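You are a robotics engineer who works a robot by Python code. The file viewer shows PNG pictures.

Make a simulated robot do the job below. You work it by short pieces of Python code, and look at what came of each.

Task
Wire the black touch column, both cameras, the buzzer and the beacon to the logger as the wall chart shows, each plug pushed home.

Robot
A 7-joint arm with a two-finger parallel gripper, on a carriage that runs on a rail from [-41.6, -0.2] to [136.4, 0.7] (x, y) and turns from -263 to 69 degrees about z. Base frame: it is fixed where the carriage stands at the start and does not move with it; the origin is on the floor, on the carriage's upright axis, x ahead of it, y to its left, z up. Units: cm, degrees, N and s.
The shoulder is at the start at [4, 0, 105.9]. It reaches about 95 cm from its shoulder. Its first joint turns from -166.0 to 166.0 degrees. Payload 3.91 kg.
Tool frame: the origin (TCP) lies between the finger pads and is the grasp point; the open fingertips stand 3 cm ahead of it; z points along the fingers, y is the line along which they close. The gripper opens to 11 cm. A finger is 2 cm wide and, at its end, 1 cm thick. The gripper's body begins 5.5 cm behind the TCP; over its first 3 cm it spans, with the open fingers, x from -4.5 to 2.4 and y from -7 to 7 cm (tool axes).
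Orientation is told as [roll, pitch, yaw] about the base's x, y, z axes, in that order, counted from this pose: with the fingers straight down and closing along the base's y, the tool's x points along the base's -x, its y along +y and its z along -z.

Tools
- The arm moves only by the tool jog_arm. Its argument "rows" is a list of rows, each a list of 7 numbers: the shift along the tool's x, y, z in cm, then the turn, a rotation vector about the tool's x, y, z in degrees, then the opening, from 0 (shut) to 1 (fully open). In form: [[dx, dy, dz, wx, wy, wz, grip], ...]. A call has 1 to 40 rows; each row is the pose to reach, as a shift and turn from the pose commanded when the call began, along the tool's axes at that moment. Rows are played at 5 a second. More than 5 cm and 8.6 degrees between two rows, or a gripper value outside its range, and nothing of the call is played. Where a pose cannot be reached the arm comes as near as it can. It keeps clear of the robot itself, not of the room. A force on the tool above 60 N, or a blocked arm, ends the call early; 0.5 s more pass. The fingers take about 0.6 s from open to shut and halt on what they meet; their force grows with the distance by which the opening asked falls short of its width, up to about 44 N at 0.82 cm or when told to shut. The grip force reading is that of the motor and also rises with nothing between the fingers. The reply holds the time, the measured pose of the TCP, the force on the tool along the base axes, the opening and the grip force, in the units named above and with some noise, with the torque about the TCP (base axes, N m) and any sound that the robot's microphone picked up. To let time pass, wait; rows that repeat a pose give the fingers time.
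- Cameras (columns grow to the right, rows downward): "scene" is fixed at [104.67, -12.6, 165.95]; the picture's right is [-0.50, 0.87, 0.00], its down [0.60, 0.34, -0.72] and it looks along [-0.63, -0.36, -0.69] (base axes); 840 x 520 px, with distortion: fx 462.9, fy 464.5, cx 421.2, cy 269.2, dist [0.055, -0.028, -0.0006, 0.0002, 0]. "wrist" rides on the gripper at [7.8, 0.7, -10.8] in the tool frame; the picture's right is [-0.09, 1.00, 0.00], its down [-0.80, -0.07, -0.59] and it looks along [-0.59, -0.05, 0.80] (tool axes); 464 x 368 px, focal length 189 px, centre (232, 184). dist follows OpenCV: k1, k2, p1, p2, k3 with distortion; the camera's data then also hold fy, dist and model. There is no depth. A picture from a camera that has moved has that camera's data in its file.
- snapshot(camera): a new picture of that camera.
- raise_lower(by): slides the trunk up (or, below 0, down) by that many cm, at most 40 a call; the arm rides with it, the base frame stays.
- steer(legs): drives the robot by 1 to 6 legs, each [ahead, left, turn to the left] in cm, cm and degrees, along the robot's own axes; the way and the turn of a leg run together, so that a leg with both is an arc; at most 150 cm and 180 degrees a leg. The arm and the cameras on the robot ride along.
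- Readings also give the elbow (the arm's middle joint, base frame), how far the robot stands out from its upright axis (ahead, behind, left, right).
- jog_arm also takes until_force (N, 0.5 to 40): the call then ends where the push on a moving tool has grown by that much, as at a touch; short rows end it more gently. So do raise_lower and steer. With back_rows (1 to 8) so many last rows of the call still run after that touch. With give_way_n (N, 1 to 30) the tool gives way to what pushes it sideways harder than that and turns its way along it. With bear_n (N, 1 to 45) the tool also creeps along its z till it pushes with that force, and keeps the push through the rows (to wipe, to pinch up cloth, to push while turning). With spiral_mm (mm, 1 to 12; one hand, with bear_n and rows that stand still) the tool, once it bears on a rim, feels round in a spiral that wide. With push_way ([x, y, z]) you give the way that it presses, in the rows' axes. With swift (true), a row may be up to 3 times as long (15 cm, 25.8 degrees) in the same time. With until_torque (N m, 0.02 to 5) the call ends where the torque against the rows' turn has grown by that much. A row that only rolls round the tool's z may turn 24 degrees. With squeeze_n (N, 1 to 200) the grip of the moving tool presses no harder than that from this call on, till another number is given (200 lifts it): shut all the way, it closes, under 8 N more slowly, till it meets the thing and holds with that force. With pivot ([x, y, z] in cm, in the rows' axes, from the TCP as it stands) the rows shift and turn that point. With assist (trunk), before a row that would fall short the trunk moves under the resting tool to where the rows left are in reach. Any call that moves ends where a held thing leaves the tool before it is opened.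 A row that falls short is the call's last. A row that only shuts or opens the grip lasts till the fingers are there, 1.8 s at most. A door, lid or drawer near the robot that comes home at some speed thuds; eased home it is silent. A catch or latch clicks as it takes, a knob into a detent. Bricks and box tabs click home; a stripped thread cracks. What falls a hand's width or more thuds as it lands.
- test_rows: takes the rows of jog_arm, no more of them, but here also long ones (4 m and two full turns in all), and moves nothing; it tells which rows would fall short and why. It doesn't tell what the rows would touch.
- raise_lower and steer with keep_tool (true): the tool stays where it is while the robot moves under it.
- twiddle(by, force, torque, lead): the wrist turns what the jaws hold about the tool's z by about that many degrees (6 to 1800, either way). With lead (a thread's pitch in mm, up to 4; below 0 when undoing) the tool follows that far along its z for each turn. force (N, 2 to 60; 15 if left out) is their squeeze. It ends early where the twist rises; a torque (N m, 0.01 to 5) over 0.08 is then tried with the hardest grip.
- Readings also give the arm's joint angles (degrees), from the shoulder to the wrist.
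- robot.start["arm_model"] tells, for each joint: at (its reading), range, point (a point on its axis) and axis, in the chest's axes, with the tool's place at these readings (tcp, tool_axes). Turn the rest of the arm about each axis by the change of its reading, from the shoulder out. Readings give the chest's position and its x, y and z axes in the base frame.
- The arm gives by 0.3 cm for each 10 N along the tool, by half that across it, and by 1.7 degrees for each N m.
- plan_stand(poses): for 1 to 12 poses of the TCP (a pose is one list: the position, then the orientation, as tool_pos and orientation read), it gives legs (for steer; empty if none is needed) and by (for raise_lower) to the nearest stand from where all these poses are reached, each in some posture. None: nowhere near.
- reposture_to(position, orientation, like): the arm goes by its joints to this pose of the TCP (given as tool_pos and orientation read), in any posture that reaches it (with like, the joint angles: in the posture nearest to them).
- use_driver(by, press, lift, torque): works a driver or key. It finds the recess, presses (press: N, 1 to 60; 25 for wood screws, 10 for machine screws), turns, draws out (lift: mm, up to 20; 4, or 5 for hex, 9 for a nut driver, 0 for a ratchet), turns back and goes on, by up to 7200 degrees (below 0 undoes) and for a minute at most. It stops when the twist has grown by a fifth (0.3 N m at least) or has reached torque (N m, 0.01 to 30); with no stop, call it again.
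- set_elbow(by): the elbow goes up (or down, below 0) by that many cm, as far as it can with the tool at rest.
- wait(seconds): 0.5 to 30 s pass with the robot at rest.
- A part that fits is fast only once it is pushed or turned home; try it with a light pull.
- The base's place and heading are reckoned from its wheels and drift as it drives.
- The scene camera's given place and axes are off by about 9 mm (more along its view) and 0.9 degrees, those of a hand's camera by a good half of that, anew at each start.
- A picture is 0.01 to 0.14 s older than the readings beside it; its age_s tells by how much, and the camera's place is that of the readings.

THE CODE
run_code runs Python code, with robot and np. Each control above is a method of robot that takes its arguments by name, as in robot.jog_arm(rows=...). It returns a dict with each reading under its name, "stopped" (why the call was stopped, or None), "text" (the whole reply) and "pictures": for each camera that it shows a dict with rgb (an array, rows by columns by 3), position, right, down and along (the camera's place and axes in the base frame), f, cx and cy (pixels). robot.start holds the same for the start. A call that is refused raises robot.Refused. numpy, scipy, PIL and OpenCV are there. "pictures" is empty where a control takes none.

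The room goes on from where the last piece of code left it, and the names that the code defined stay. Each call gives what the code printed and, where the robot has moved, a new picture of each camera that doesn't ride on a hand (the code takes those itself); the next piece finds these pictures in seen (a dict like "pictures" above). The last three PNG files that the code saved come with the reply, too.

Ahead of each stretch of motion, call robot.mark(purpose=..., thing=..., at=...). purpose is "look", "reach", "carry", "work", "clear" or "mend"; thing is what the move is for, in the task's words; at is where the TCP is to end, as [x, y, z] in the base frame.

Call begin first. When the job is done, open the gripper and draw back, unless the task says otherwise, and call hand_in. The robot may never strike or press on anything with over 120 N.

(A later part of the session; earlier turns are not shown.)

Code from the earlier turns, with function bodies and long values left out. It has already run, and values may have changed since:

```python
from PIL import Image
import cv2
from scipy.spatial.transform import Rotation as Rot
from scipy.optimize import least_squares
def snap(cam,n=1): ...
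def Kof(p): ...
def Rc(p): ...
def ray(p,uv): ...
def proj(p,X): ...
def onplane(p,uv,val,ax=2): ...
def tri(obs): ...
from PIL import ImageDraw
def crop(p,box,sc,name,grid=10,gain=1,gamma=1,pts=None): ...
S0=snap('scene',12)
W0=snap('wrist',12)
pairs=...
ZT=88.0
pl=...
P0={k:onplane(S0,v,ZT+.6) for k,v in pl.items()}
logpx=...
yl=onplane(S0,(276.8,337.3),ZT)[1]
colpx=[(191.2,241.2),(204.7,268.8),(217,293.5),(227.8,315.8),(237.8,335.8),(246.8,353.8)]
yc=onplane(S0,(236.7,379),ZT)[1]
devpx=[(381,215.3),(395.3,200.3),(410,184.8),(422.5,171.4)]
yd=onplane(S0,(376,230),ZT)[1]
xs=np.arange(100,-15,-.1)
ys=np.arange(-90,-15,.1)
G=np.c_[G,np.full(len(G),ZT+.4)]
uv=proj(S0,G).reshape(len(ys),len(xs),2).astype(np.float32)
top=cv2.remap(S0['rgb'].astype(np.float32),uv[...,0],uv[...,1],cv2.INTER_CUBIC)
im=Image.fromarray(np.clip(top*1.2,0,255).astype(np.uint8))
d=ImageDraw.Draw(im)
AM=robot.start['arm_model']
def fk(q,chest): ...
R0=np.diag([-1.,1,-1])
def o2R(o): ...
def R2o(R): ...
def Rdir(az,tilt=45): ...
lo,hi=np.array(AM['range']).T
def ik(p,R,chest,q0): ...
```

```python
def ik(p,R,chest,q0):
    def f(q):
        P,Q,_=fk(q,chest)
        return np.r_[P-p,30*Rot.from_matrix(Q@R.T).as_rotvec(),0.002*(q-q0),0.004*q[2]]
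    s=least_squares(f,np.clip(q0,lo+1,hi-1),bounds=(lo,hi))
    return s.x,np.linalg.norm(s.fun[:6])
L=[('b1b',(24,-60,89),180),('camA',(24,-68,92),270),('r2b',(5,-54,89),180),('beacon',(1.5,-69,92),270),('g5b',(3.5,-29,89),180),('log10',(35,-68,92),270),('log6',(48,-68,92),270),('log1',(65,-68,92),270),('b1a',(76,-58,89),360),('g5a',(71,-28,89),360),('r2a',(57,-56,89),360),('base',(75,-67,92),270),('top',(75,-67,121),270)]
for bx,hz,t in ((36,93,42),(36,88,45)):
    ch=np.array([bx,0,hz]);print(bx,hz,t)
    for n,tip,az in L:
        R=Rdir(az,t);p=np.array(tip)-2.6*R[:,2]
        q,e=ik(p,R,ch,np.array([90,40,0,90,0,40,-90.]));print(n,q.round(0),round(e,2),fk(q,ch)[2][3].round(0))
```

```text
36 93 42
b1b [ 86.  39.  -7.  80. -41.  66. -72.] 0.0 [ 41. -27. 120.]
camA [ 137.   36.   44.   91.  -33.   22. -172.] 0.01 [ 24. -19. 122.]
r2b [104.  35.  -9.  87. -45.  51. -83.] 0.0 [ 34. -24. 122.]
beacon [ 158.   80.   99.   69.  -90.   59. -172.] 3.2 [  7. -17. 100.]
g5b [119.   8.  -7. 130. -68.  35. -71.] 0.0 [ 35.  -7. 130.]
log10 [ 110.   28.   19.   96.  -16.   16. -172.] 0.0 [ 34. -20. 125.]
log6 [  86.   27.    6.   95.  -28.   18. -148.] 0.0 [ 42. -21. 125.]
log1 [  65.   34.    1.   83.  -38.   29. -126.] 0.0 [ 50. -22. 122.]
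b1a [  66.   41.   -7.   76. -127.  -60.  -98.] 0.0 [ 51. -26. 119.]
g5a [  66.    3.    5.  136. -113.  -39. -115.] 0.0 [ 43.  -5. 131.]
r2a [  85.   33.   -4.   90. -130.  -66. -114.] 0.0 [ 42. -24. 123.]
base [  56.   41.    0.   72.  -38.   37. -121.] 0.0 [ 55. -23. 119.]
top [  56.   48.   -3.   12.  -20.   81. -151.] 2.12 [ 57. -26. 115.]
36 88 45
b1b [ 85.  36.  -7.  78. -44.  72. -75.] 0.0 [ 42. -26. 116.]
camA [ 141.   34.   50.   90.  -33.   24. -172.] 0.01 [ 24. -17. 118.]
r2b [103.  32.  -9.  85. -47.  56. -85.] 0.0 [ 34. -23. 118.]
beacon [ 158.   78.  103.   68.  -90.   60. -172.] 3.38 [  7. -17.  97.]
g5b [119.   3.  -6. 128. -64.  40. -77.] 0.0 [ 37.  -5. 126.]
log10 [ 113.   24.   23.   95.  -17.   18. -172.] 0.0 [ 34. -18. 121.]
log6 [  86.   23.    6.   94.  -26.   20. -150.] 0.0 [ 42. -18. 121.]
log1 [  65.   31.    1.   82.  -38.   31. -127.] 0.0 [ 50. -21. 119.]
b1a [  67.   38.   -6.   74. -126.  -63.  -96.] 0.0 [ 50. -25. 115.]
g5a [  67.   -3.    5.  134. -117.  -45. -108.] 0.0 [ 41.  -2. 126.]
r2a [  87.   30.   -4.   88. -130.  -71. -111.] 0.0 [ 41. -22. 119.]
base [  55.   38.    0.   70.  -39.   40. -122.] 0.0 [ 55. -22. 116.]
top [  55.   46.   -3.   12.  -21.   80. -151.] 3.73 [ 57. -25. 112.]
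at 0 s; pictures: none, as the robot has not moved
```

```python
def Rdir(az,tilt=25):
    d=np.array([np.cos(np.radians(az)),np.sin(np.radians(az)),0]);ez=np.array([0,0,1.]);t=np.radians(tilt)
    z=-np.cos(t)*ez+np.sin(t)*d;x=-(np.cos(t)*d+np.sin(t)*ez)
    return np.c_[x,np.cross(z,x),z]
for bx,hz,t in ((30,105.95,25),(50,105.95,27)):
    ch=np.array([bx,0,hz]);print(bx,hz,t)
    for n,tip,az in L:
        R=Rdir(az,t);p=np.array(tip)-3*R[:,2]
        q,e=ik(p,R,ch,np.array([90,40,0,90,0,40,0.]));print(n,q.round(0),round(e,2),fk(q,ch)[2][3].round(0))
for n,uv,y in [('camA top front corner',(370,186),-72),('lens',(381,191),-69.5),('lens',(381,191),-70.5),('camA box top',(374.5,208.5),-70.4),('beacon top',(413,143),-74),('logger top',(267,313),-68.74),('col top',(168,238),-68.9)]:
    print(n,onplane(S0,uv,y,1))
```

```text
30 105.95 25
b1b [ 81.  46. -15.  84. -19.  52. 101.] 0.0 [ 38. -30. 130.]
camA [101.  41.   3.  86.   5.  28. -14.] 0.0 [ 29. -27. 132.]
r2b [ 98.  43. -17.  91. -18.  41.  84.] 0.0 [ 29. -28. 131.]
beacon [121.  55.   4.  60.  12.  44. -36.] 0.0 [ 17. -29. 125.]
g5b [ 95.  22. -34. 134. -33.  15.  86.] 0.01 [ 31. -17. 140.]
log10 [89. 40. -0. 88. -1. 27.  1.] 0.0 [ 35. -27. 133.]
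log6 [74. 42. -3. 84. -7. 30. 19.] 0.0 [ 41. -27. 131.]
log1 [ 60.  52.  -4.  66. -13.  41.  36.] 0.0 [ 50. -28. 127.]
b1a [ 68.  55.  13.  65.  14.  49. -70.] 0.0 [ 47. -31. 125.]
g5a [ 76.  26.  35. 128.  16.  13. -61.] 0.0 [ 41. -18. 139.]
r2a [ 88.  43.  17.  90.  19.  44. -90.] 0.0 [ 36. -29. 131.]
base [ 53.  61.  -4.  48. -14.  52.  43.] 0.0 [ 55. -28. 121.]
top [ 54.  57.  -3.  12. -11.  86.  33.] 3.91 [ 54. -28. 124.]
50 105.95 27
b1b [ 99.  51. -15.  75. -19.  48.  84.] 0.0 [ 48. -31. 127.]
camA [121.  50.   5.  70.  14.  37. -37.] 0.0 [ 38. -27. 127.]
r2b [118.  56. -14.  65. -15.  45.  65.] 0.0 [ 38. -29. 124.]
beacon [132.  80.   2.  12.  17.  65. -45.] 3.69 [ 29. -28. 109.]
g5b [125.  35. -24. 108.  -8.  17.  45.] 0.0 [ 39. -19. 135.]
log10 [111.  44.   5.  82.  10.  29. -27.] 0.0 [ 44. -27. 131.]
log6 [97. 40.  2. 89.  4. 24. -9.] 0.0 [ 51. -27. 133.]
log1 [77. 41. -3. 87. -6. 25. 16.] 0.0 [ 60. -27. 132.]
b1a [ 90.  46.  16.  86.  21.  46. -93.] 0.0 [ 55. -30. 130.]
g5a [  87.   13.   10.  146.   60.   28. -133.] 0.01 [ 55. -12. 142.]
r2a [ 108.   42.   15.   92.   22.   52. -111.] 0.0 [ 46. -27. 132.]
base [ 66.  43.  -5.  83. -12.  29.  30.] 0.0 [ 65. -26. 131.]
top [69. 34. -1. 51. -9. 69. 22.] 0.0 [ 63. -23. 135.]
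camA top front corner [ 26.25 -72.   100.52]
lens [ 25.21 -69.5   99.28]
lens [ 23.82 -70.5   98.11]
camA box top [ 27.34 -70.4   94.93]
beacon top [  1.69 -74.    99.93]
logger top [ 67.56 -68.74  96.04]
col top [ 78.27 -68.9  123.  ]
at 0 s; pictures: none, as the robot has not moved
```

```python
from scipy.spatial.transform import Slerp
ST={}
PICS={}
def upd(r,reset=False):
    ST['r']=r; ST['mp']=np.array(r['tool_pos'],float); ST['mR']=o2R(r['orientation'])
    if reset or r['stopped'] or 'p' not in ST: ST['p']=ST['mp'].copy(); ST['R']=ST['mR'].copy()
def rep(r):
    print('t',r['t'],'stop',r['stopped'],'pos',r['tool_pos'],'ori',r['orientation'],'F',r['wrist_force'],'T',r['ft_torque'],'gap',r['finger_gap'],'gf',r['grip_force'],'q',r['joint angles'],'trunk',r['chest position'][2])
    known=('t:','tool_pos','orientation','wrist_force:','ft_torque','finger_gap','grip_force','joint angles','elbow','trunk travel','robot x','stands out','chest')
    for l in r['text'].split('\n'):
        if l.strip() and not l.startswith(known): print('   >>',l)
def torows(poses):
    rows=[]
    for p,R,g in poses:
        rows.append([*map(float,ST['R'].T@(p-ST['p'])),*map(float,np.degrees(Rot.from_matrix(ST['R'].T@R).as_rotvec())),float(g)])
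    return rows
def path(wps,v=4.0,w=7.5,blend=4.0,ease=True,vend=None):
    """wps: list of (pos,R,grip); rounded corners, eased ends"""
    W=[(ST['p'],ST['R'],ST['g'])]+[(np.array(p,float),R,g) for p,R,g in wps]
    n=len(W)-1
    Ls=[max(np.linalg.norm(W[i+1][0]-W[i][0]),np.degrees(Rot.from_matrix(W[i][1].T@W[i+1][1]).magnitude())*v/w,1e-3) for i in range(n)]
    cum=np.r_[0,np.cumsum(Ls)]
    sl=Slerp(cum,Rot.from_matrix([x[1] for x in W]))
    Pm=np.array([x[0] for x in W]);Gm=np.array([x[2] for x in W])
    def lin(s): return np.array([np.interp(s,cum,Pm[:,k]) for k in range(3)])
    def pos(s):
        for i in range(1,n):
            b=min(blend,Ls[i-1]/2,Ls[i]/2)
            if abs(s-cum[i])<b:
                u=(s-cum[i]+b)/(2*b)
                return (1-u)**2*lin(cum[i]-b)+2*u*(1-u)*Pm[i]+u*u*lin(cum[i]+b)
        return lin(s)
    T=cum[-1];N=1
    while True:
        k=np.arange(N)
        sp=np.minimum(1,np.minimum((k+1)/3,(N-k)/4)) if ease else np.ones(N)
        if sp.sum()*v>=T: break
        N+=1
    ss=np.cumsum(sp)/sp.sum()*T;ss[-1]=T
    return [(pos(s),sl(min(s,T)).as_matrix(),np.interp(s,cum,Gm)) for s in ss]
def play(poses,quiet=False,**kw):
    for i in range(0,len(poses),40):
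        ch=poses[i:i+40]
        r=robot.jog_arm(rows=torows(ch),**kw)
        ST['p'],ST['R'],ST['g']=np.array(ch[-1][0]),ch[-1][1],ch[-1][2]
        upd(r)
        if not quiet or r['stopped']: rep(r)
        if r['stopped']: break
    return r
def go(wps,v=4.0,w=7.5,blend=4.0,quiet=False,**kw): return play(path(wps,v,w,blend),quiet,**kw)
def wshot(name,n=6):
    p=snap('wrist',n);p['tp']=ST['mp'].copy();p['tR']=ST['mR'].copy();PICS[name]=p;return p
def full(p,name,sc=2.5,**k): crop(p,(0,0,p['rgb'].shape[1],min(p['rgb'].shape[0],250 if p['rgb'].shape[0]<400 else 520)),sc,name,grid=20,**k)
ST['g']=1.0
upd(robot.start);W0['tp']=ST['mp'].copy();W0['tR']=ST['mR'].copy();PICS['w0']=W0
robot.mark(purpose='reach',thing='blue lead',at=[5.6,-46.9,113.4])
r=robot.steer(legs=[[30,0,0]]);upd(r,True);print(r['text'])
p=wshot('w1');full(p,'a.png',3)
```

```text
t: 2.2
tool_pos: [5.34, -46.67, 113.41]
orientation: [0.0, 0.1, -0.1]
wrist_force: [0.0, 0.4, 0.3]
ft_torque: [-0.02, 0.0, 0.0]
finger_gap: 11.0
grip_force: 0.0
joint angles: [132.9, 24.9, 16.6, 79.9, -7.1, 76.2, -116.1]
elbow: [21.67, -14.75, 138.79]
trunk travel left (down, up): [-50.4, 8.6]
robot x, y, heading: [30.27, 0.24, -0.1]
stands out: [127.6, 92.5, 22.1, 53.8]
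chest position: [29.96, 0.27, 105.93]
chest axes: [[1.0, 0.0, -0.0001], [0.0, 1.0, 0.0], [0.0001, 0.0, 1.0]]
at 2 s; pictures: scene, a.png
```

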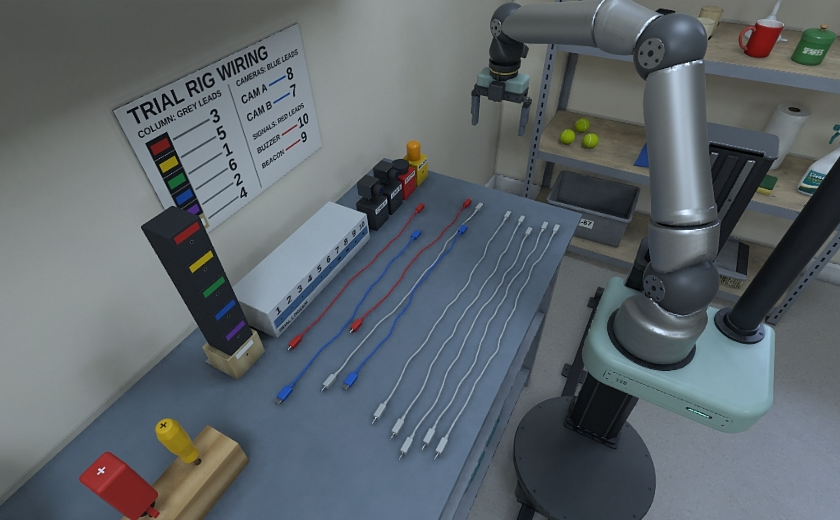

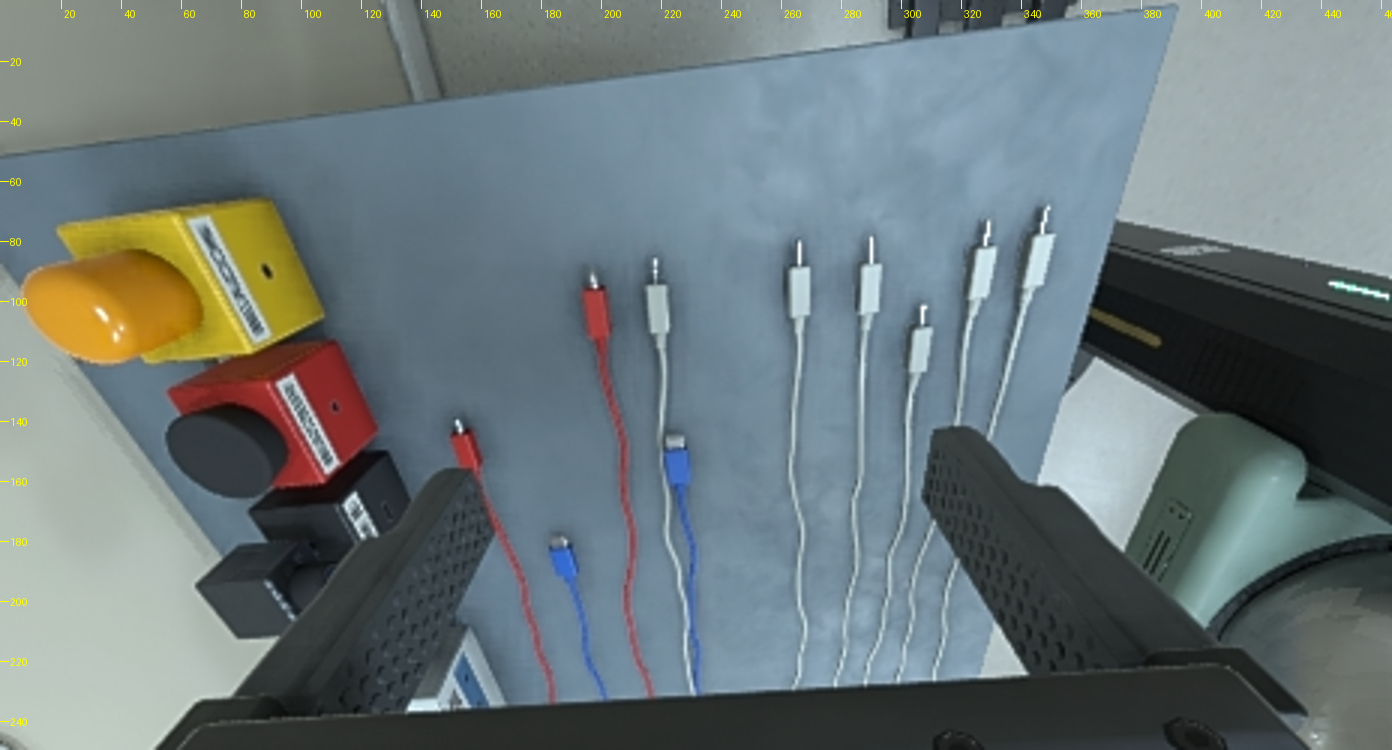

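```python
W1=PICS['w1']
crop(W1,(140,55,360,200),6,'a.png')
a0=[(220.5,217.5),(234,216.5),(265,214.3),(280.3,214),(291.7,223),(304.5,211.5),(316.5,210),(152.5,217.3)]
a1=[(198.3,104),(218.7,102.3),(266,96.8),(289.7,95.7),(306.3,116),(327.3,90),(345.7,86.3),(88.5,89.7)]
for a,b in zip(a0,a1): print(tri([(W0,a),(W1,b)]))
print(onplane(W1,(187.3,186.5),88.6),onplane(W1,(225.3,154.7),88.6))
rr=[robot.wait(seconds=0.5)['tool_pos'] for _ in range(0)]
print(robot.snapshot(camera='wrist')['text'])
print([robot.snapshot(camera='wrist')['pictures']['wrist']['position'] for _ in range(3)], ST['mp']+ST['mR']@np.array([7.8,.7,-10.8]))
print(ST['mR'].T@(W1['position']-ST['mp']),ST['mR'].T@Rc(W1))
print(W0['tR'].T@(W0['position']-W0['tp']),W0['tR'].T@Rc(W0))
```

```text
(array([  6.02, -52.81,  87.55]), [np.float64(0.40321612173592614), np.float64(0.5841743295432651)])
(array([  6.1 , -49.04,  87.41]), [np.float64(0.38120645810504733), np.float64(0.5513624286630973)])
(array([  5.93, -40.42,  87.45]), [np.float64(0.21086627432646896), np.float64(0.2993852961237906)])
(array([  6.1 , -36.22,  87.52]), [np.float64(0.07308289356474179), np.float64(0.0900278109614563)])
(array([ 10.02, -32.74,  87.56]), [np.float64(0.031021730283515247), np.float64(0.023017710388231805)])
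(array([  5.75, -29.69,  87.5 ]), [np.float64(0.07414314315265742), np.float64(0.1280136442510228)])
(array([  5.43, -26.58,  87.52]), [np.float64(0.026612358749617045), np.float64(0.01787396771416355)])
(array([  1.62, -69.78,  90.27]), [np.float64(0.4752720311211082), np.float64(0.7555237621722892)])
[ 23.92 -58.96  88.6 ] [ 16.32 -49.02  88.6 ]
taken
[array([ -2.27, -45.95, 124.33]), array([ -2.27, -45.95, 124.33]), array([ -2.27, -45.95, 124.33])] [ -2.44 -45.96 124.22]
[  7.63   0.71 -10.91] [[-0.09 -0.8  -0.59]
 [ 1.   -0.07 -0.05]
 [-0.   -0.6   0.8 ]]
[  7.87   0.69 -10.78] [[-0.09 -0.8  -0.59]
 [ 1.   -0.07 -0.05]
 [-0.   -0.6   0.8 ]]
at 2 s; pictures: a.png
```

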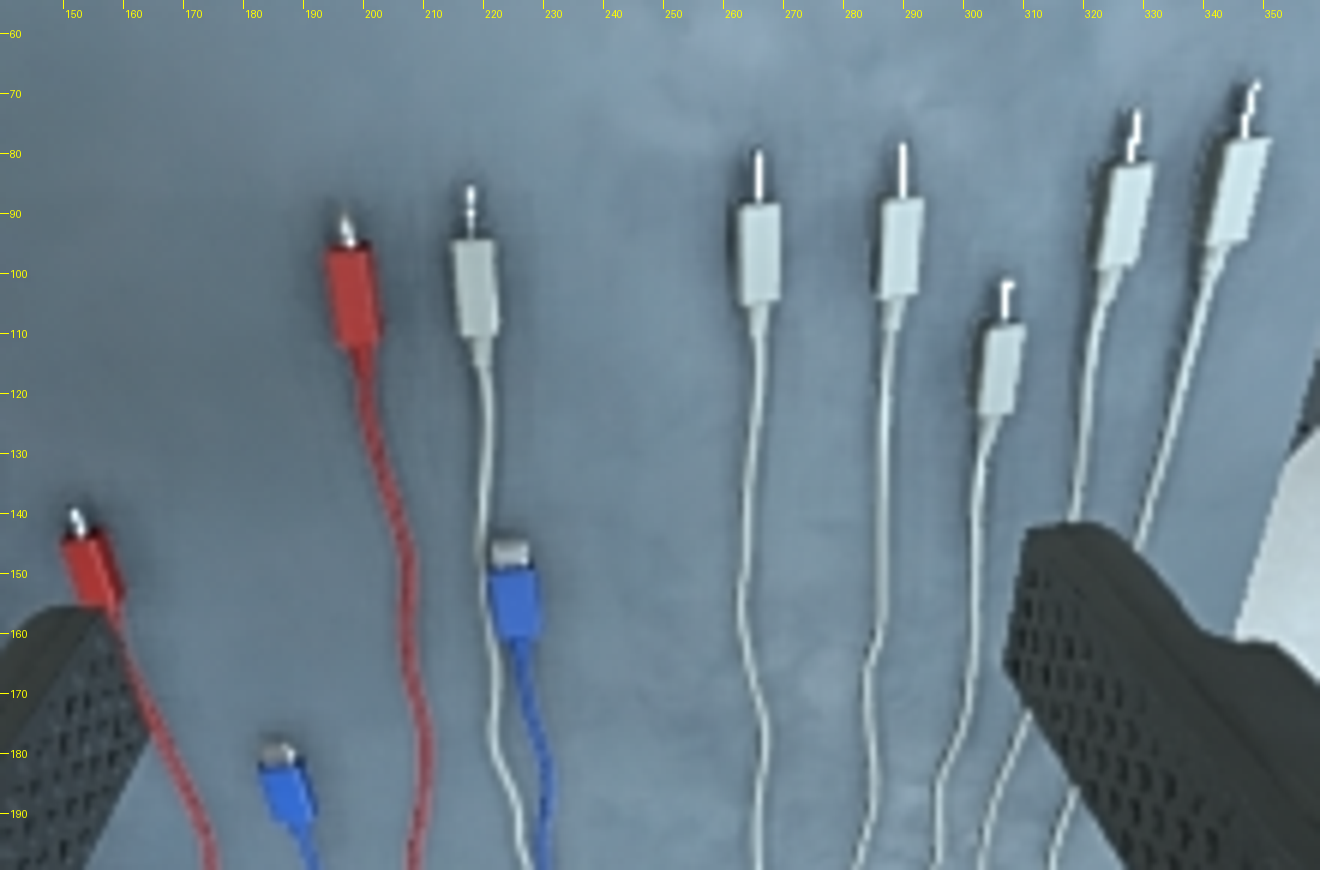

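```python
MT=[]
def logm(p): MT.append((p['tR'].T@(p['position']-p['tp']),p['tR'].T@Rc(p)))
logm(W0);logm(W1)
ST['p']=W1['position']-ST['R']@np.array([7.8,.7,-10.8])
robot.mark(purpose='reach',thing='blue lead, plug for CAM A',at=[17,-52,103])
r=go([((17,-52,103),Rdir(270,25),0.75)])
p=wshot('w2');logm(p);full(p,'a.png',3,gamma=0.8);print(MT[-1],p['position']-(ST['p']+ST['R']@np.array([7.8,.7,-10.8])))
```

```text
t 5.7 stop None pos [17.02, -51.85, 102.86] ori [0.2, -24.8, -89.9] F [-0.5, 0.0, -0.3] T [0.01, 0.01, 0.0] gap 8.29 gf 0.1 q [114.6, 19.0, 3.7, 108.9, 15.8, 29.8, -33.7] trunk 105.98
   >> joints allow a turn about the tool's z of: [240.0, -130.0]
(array([  7.71,   0.58, -11.03]), array([[-0.09, -0.8 , -0.59],
       [ 1.  , -0.07, -0.05],
       [ 0.  , -0.6 ,  0.8 ]])) [-0.16  0.15  0.15]
at 6 s; pictures: scene, a.png
```

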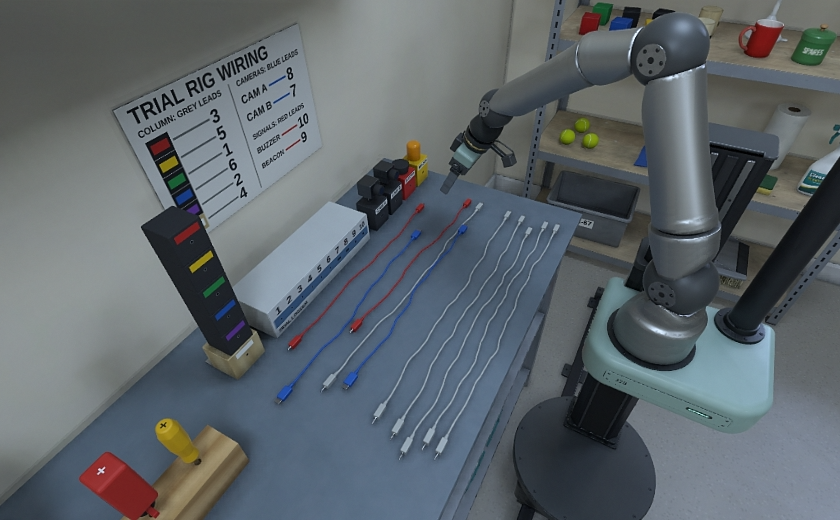

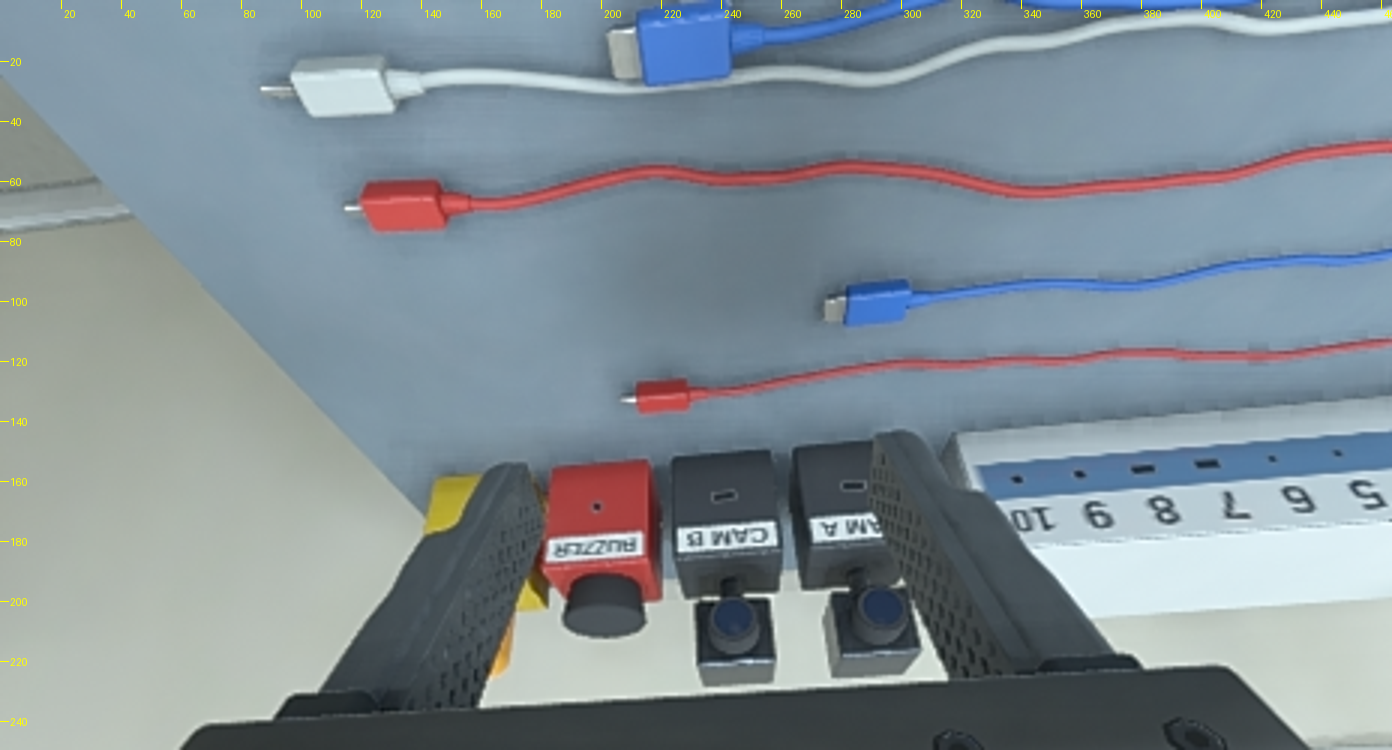

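```python
W2=PICS['w2']
crop(W2,(80,0,320,145),6,'a.png')
crop(W2,(170,135,464,190),5,'b.png',gamma=0.8)
crop(W1,(50,60,240,200),7,'c.png',gamma=0.8)
```

```text
at 6 s; pictures: a.png, b.png, c.png
```

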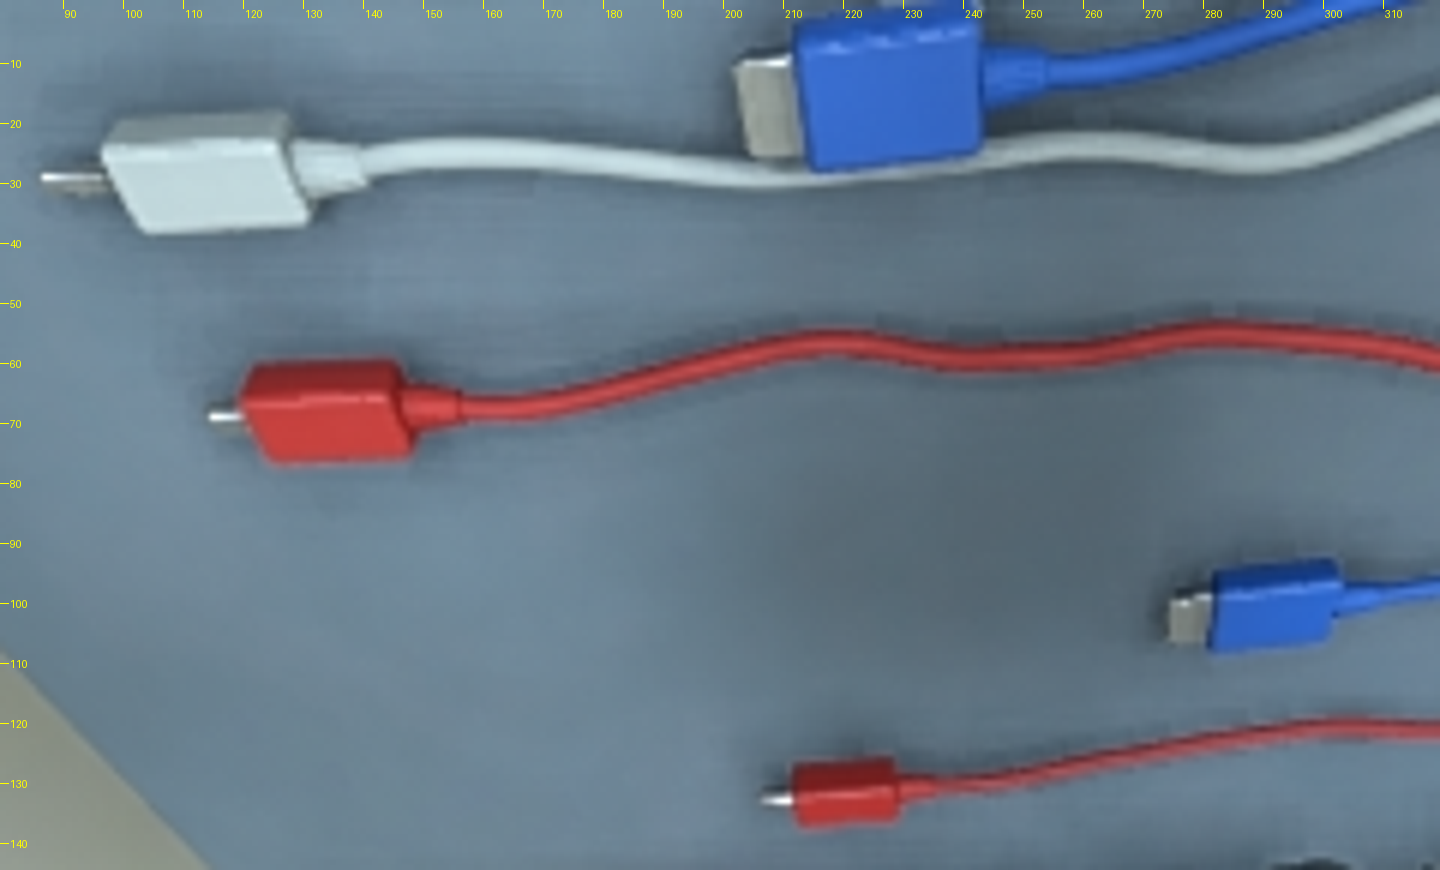

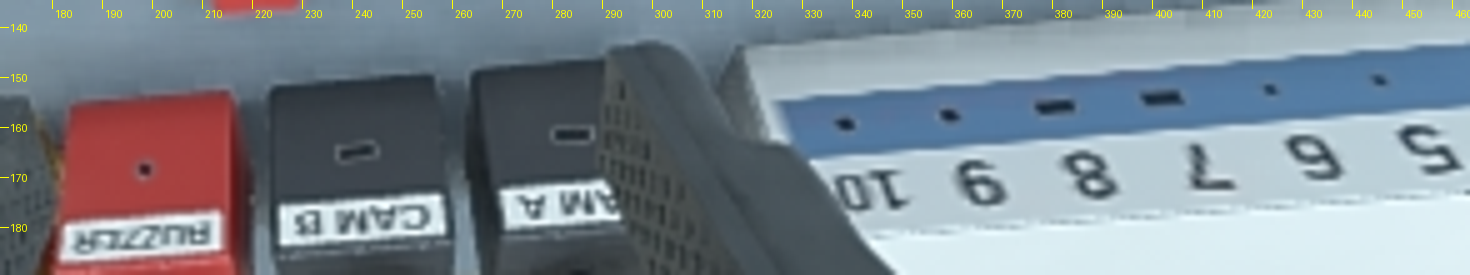

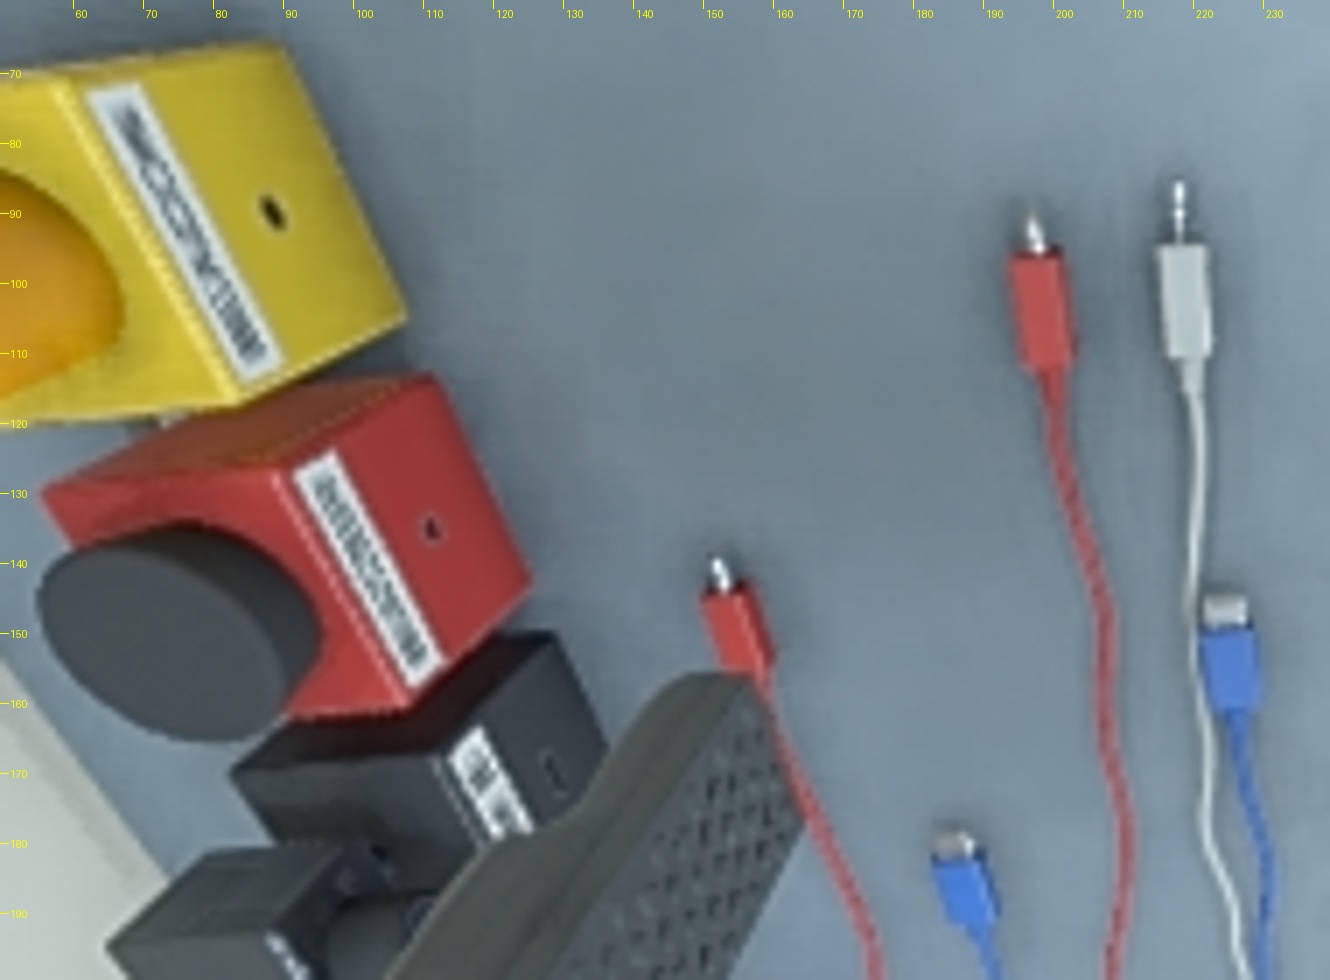

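```python
PICS['s0']=S0
OBS={}
def ob(pic,**k):
    for n,uv in k.items(): OBS[(pic,n)]=np.array(uv,float)
ob('w0',r2b=(220.5,218.3),g0b=(234,217),g1b=(265,214.8),g2b=(280.3,214.3),g3b=(291.7,223.5),g4b=(304.5,212),g5b=(316.5,210.5),beacon=(152.5,217.3))
ob('w1',r2b=(198.3,104.3),g0b=(218.7,102.3),g1b=(266,96.8),g2b=(289.7,95.7),g3b=(306.3,116),g4b=(327.7,90),g5b=(346.3,86.3),beacon=(88.5,89.9),buzzer=(111.2,135.1),camB=(128.8,169.5),r1b=(154.3,150.5),b1b=(187.2,187.3),b2b=(225.4,155.5),
   buzBL=(125.6,143),buzBR=(111.5,113.2),buzL1=(91.3,126.6),buzL2=(97.3,123.8),buzL3=(113.3,154.3),buzL4=(108,157.7))
ob('w2',r2b=(134.2,71.2),g0b=(114.2,30),b2b=(227.6,16.7),b1b=(291.7,102.5),r1b=(220.6,133.5),buzzer=(198.5,168.4),camB=(240.8,164.8),camA=(284,161.3),l10=(338.7,159.3),l9=(359.4,157.5),l8=(380.5,155.7),l7=(402,154.1),l6=(423.7,152.4),l5=(445.5,150.5),
   buzBL=(215.8,152.8),buzBR=(183.7,155.4),buzL1=(181.3,186.7),buzL2=(182.5,178.8),buzL3=(213.5,176.6),buzL4=(214,184.3))
ob('s0',r2b=(466.8,201.3),g0b=(478.5,204.7),g1b=(507,212.9),g2b=(521,217.5),g3b=(528,229.2),g4b=(544,223.5),g5b=(555.7,226.2),beacon=(422.5,171.4),buzzer=(410,184.8),camB=(395.3,200.3),camA=(381,215.3),r1b=(419.1,206.3),b1b=(415.2,233.3),b2b=(462.2,228.3),
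   **{'l%d'%(i+1):uv for i,uv in enumerate(logpx)})
CAL=dict(dt=np.zeros(3),dr=np.zeros(3),st=np.zeros(3),sr=np.zeros(3))
def cam(p,c=None):
    c=c or CAL;q=dict(p);R=Rc(p)
    t,r=(c['st'],c['sr']) if 'dist' in p else (c['dt'],c['dr'])
    q['position']=p['position']+R@t
    R2=R@Rot.from_rotvec(np.radians(r)).as_matrix()
    q['right'],q['down'],q['along']=R2.T
    return q
XP={}
def ba(verbose=True,w0sig=0.25):
    names=sorted({n for _,n in OBS if sum(1 for k in OBS if k[1]==n)>1})
    keys=[k for k in OBS if k[1] in names]
    X0=np.array([tri([(cam(PICS[k[0]]),OBS[k]) for k in keys if k[1]==n])[0] for n in names])
    pics=sorted({k[0] for k in keys})
    idx={pn:[k for k in keys if k[0]==pn] for pn in pics}
    def f(x):
        c=dict(dt=x[:3],dr=x[3:6],st=x[6:9],sr=x[9:12]);X=x[15:].reshape(-1,3)
        out=[x[:3]/.35,x[3:6]/.4,x[6:9]/.7,x[9:12]/.7,x[12:15]/np.array([w0sig,w0sig,.03])]
        for pn in pics:
            q=cam(PICS[pn],c)
            if pn=='w0': q['position']=q['position']+x[12:15]
            out.append(((proj(q,X[[names.index(k[1]) for k in idx[pn]]])-np.array([OBS[k] for k in idx[pn]]))/.4).ravel())
        return np.concatenate(out)
    s=least_squares(f,np.r_[CAL['dt'],CAL['dr'],CAL['st'],CAL['sr'],0,0,0,X0.ravel()],loss='soft_l1',f_scale=1.5)
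    x=s.x;CAL.update(dt=x[:3],dr=x[3:6],st=x[6:9],sr=x[9:12])
    sd=np.sqrt(np.diag(np.linalg.inv(s.jac.T@s.jac)))
    for n,X in zip(names,x[15:].reshape(-1,3)): XP[n]=X
    res=s.fun[15:].reshape(-1,2)*.4;kk=[k for pn in pics for k in idx[pn]]
    print(CAL,x[12:15],'sd',sd[:12],'rms',np.sqrt((res**2).mean()))
    print('big',[(k,r.round(1)) for k,r in zip(kk,res) if np.linalg.norm(r)>1])
    if verbose:
        for i,n in enumerate(names): print(n,XP[n],sd[15+3*i:18+3*i])
ba()
```

```text
{'dt': array([0.08, 0.16, 0.9 ]), 'dr': array([-0.3 ,  0.03,  0.1 ]), 'st': array([ 0.22,  0.38, -2.61]), 'sr': array([-0.78,  0.06,  1.26])} [ 0.55 -0.08  0.01] sd [0.19 0.33 0.35 0.18 0.26 0.23 0.61 0.62 1.07 0.25 0.27 0.31] rms 0.1629473285668407
big []
b1b [ 25.3  -59.11  87.6 ] [0.18 0.17 0.49]
b2b [ 17.48 -49.01  87.6 ] [0.14 0.14 0.51]
beacon [  2.38 -69.34  90.38] [0.15 0.19 0.49]
buzBL [ 13.21 -69.63  86.85] [0.14 0.23 0.51]
buzBR [  7.03 -69.61  86.91] [0.14 0.21 0.5 ]
buzL1 [  7.18 -69.48  93.75] [0.13 0.18 0.47]
buzL2 [  7.27 -69.44  92.19] [0.13 0.19 0.47]
buzL3 [ 12.9  -69.25  92.38] [0.14 0.2  0.47]
buzL4 [ 12.91 -69.58  93.69] [0.14 0.2  0.47]
buzzer [ 10.06 -69.35  90.32] [0.13 0.2  0.48]
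camA [ 25.54 -69.46  90.08] [0.2  0.24 0.48]
camB [ 17.82 -69.55  89.98] [0.15 0.21 0.49]
g0b [  6.76 -48.97  87.83] [0.13 0.12 0.48]
g1b [  6.52 -40.6   88.05] [0.15 0.16 0.5 ]
g2b [  6.7  -36.49  88.07] [0.17 0.18 0.5 ]
g3b [ 10.52 -33.12  88.13] [0.18 0.21 0.5 ]
g4b [  6.35 -30.14  88.13] [0.19 0.23 0.51]
g5b [  6.05 -27.09  88.14] [0.2  0.25 0.51]
l10 [ 34.7  -69.08  90.85] [0.26 0.24 0.47]
l5 [ 52.2  -68.95  90.8 ] [0.4  0.29 0.48]
l6 [ 48.7  -68.98  90.83] [0.37 0.27 0.47]
l7 [ 45.2  -69.01  90.82] [0.34 0.26 0.47]
l8 [ 41.68 -69.04  90.81] [0.31 0.25 0.47]
l9 [ 38.2  -69.08  90.8 ] [0.29 0.25 0.47]
r1b [ 14.92 -63.63  87.86] [0.13 0.17 0.49]
r2b [  6.71 -52.68  88.04] [0.13 0.11 0.48]
at 6 s; pictures: none, as the robot has not moved
```

```python
c=cam(W2)
for uv in [(281.7,98.7),(281,107.8),(302.3,96.8),(301,106.3)]: print(onplane(c,uv,87.6))
R=Rdir(181,25);tip=np.array([27.0,-59.1,92.5])
robot.mark(purpose='reach',thing='blue lead, plug for CAM A',at=list(tip-3*R[:,2]))
r=go([(tip-3*R[:,2],R,0.4)])
p=wshot('w3');logm(p);full(p,'a.png',3,gamma=0.8);print(MT[-1],p['position']-(ST['p']+ST['R']@np.array([7.8,.7,-10.8])))
```

```text
[ 23.82 -58.34  87.6 ]
[ 23.95 -59.83  87.6 ]
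[ 26.53 -58.35  87.6 ]
[ 26.74 -59.88  87.6 ]
t 9.3 stop None pos [28.17, -58.99, 95.26] ori [-0.1, -24.8, -179.1] F [-0.1, -0.2, 0.3] T [0.01, -0.01, 0.0] gap 4.41 gf 0.0 q [61.5, 47.8, -40.7, 85.2, 5.1, 53.9, 84.8] trunk 106.09
   >> joints allow a turn about the tool's z of: [120.0, -290.0]
(array([  7.69,   0.55, -10.85]), array([[-0.09, -0.8 , -0.59],
       [ 1.  , -0.07, -0.05],
       [-0.  , -0.59,  0.8 ]])) [-0.2   0.19  0.17]
at 9 s; pictures: scene, a.png
```

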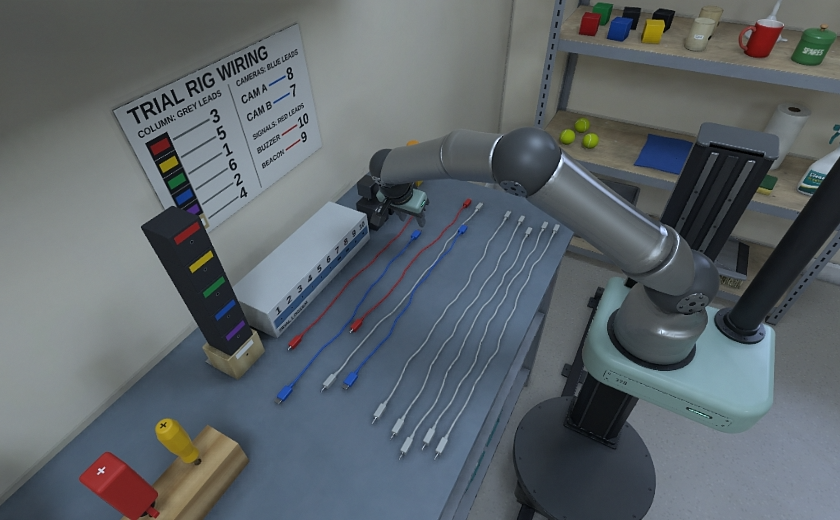

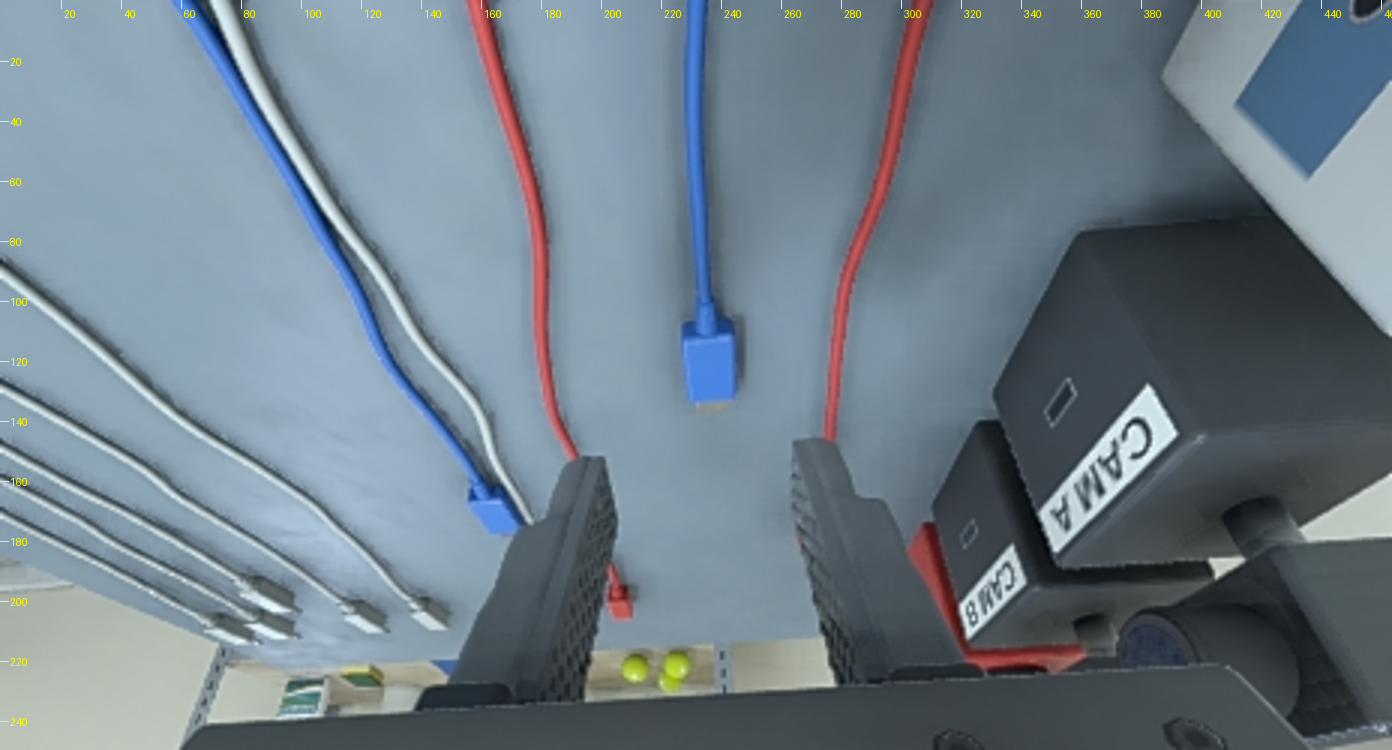

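```python
W3=PICS['w3']
crop(W3,(180,90,300,185),11,'a.png',gamma=0.8)
crop(W3,(295,65,410,220),7,'b.png',gamma=0.7)
crop(W2,(215,140,310,190),14,'c.png',gamma=0.7)
```

```text
at 9 s; pictures: a.png, b.png, c.png
```

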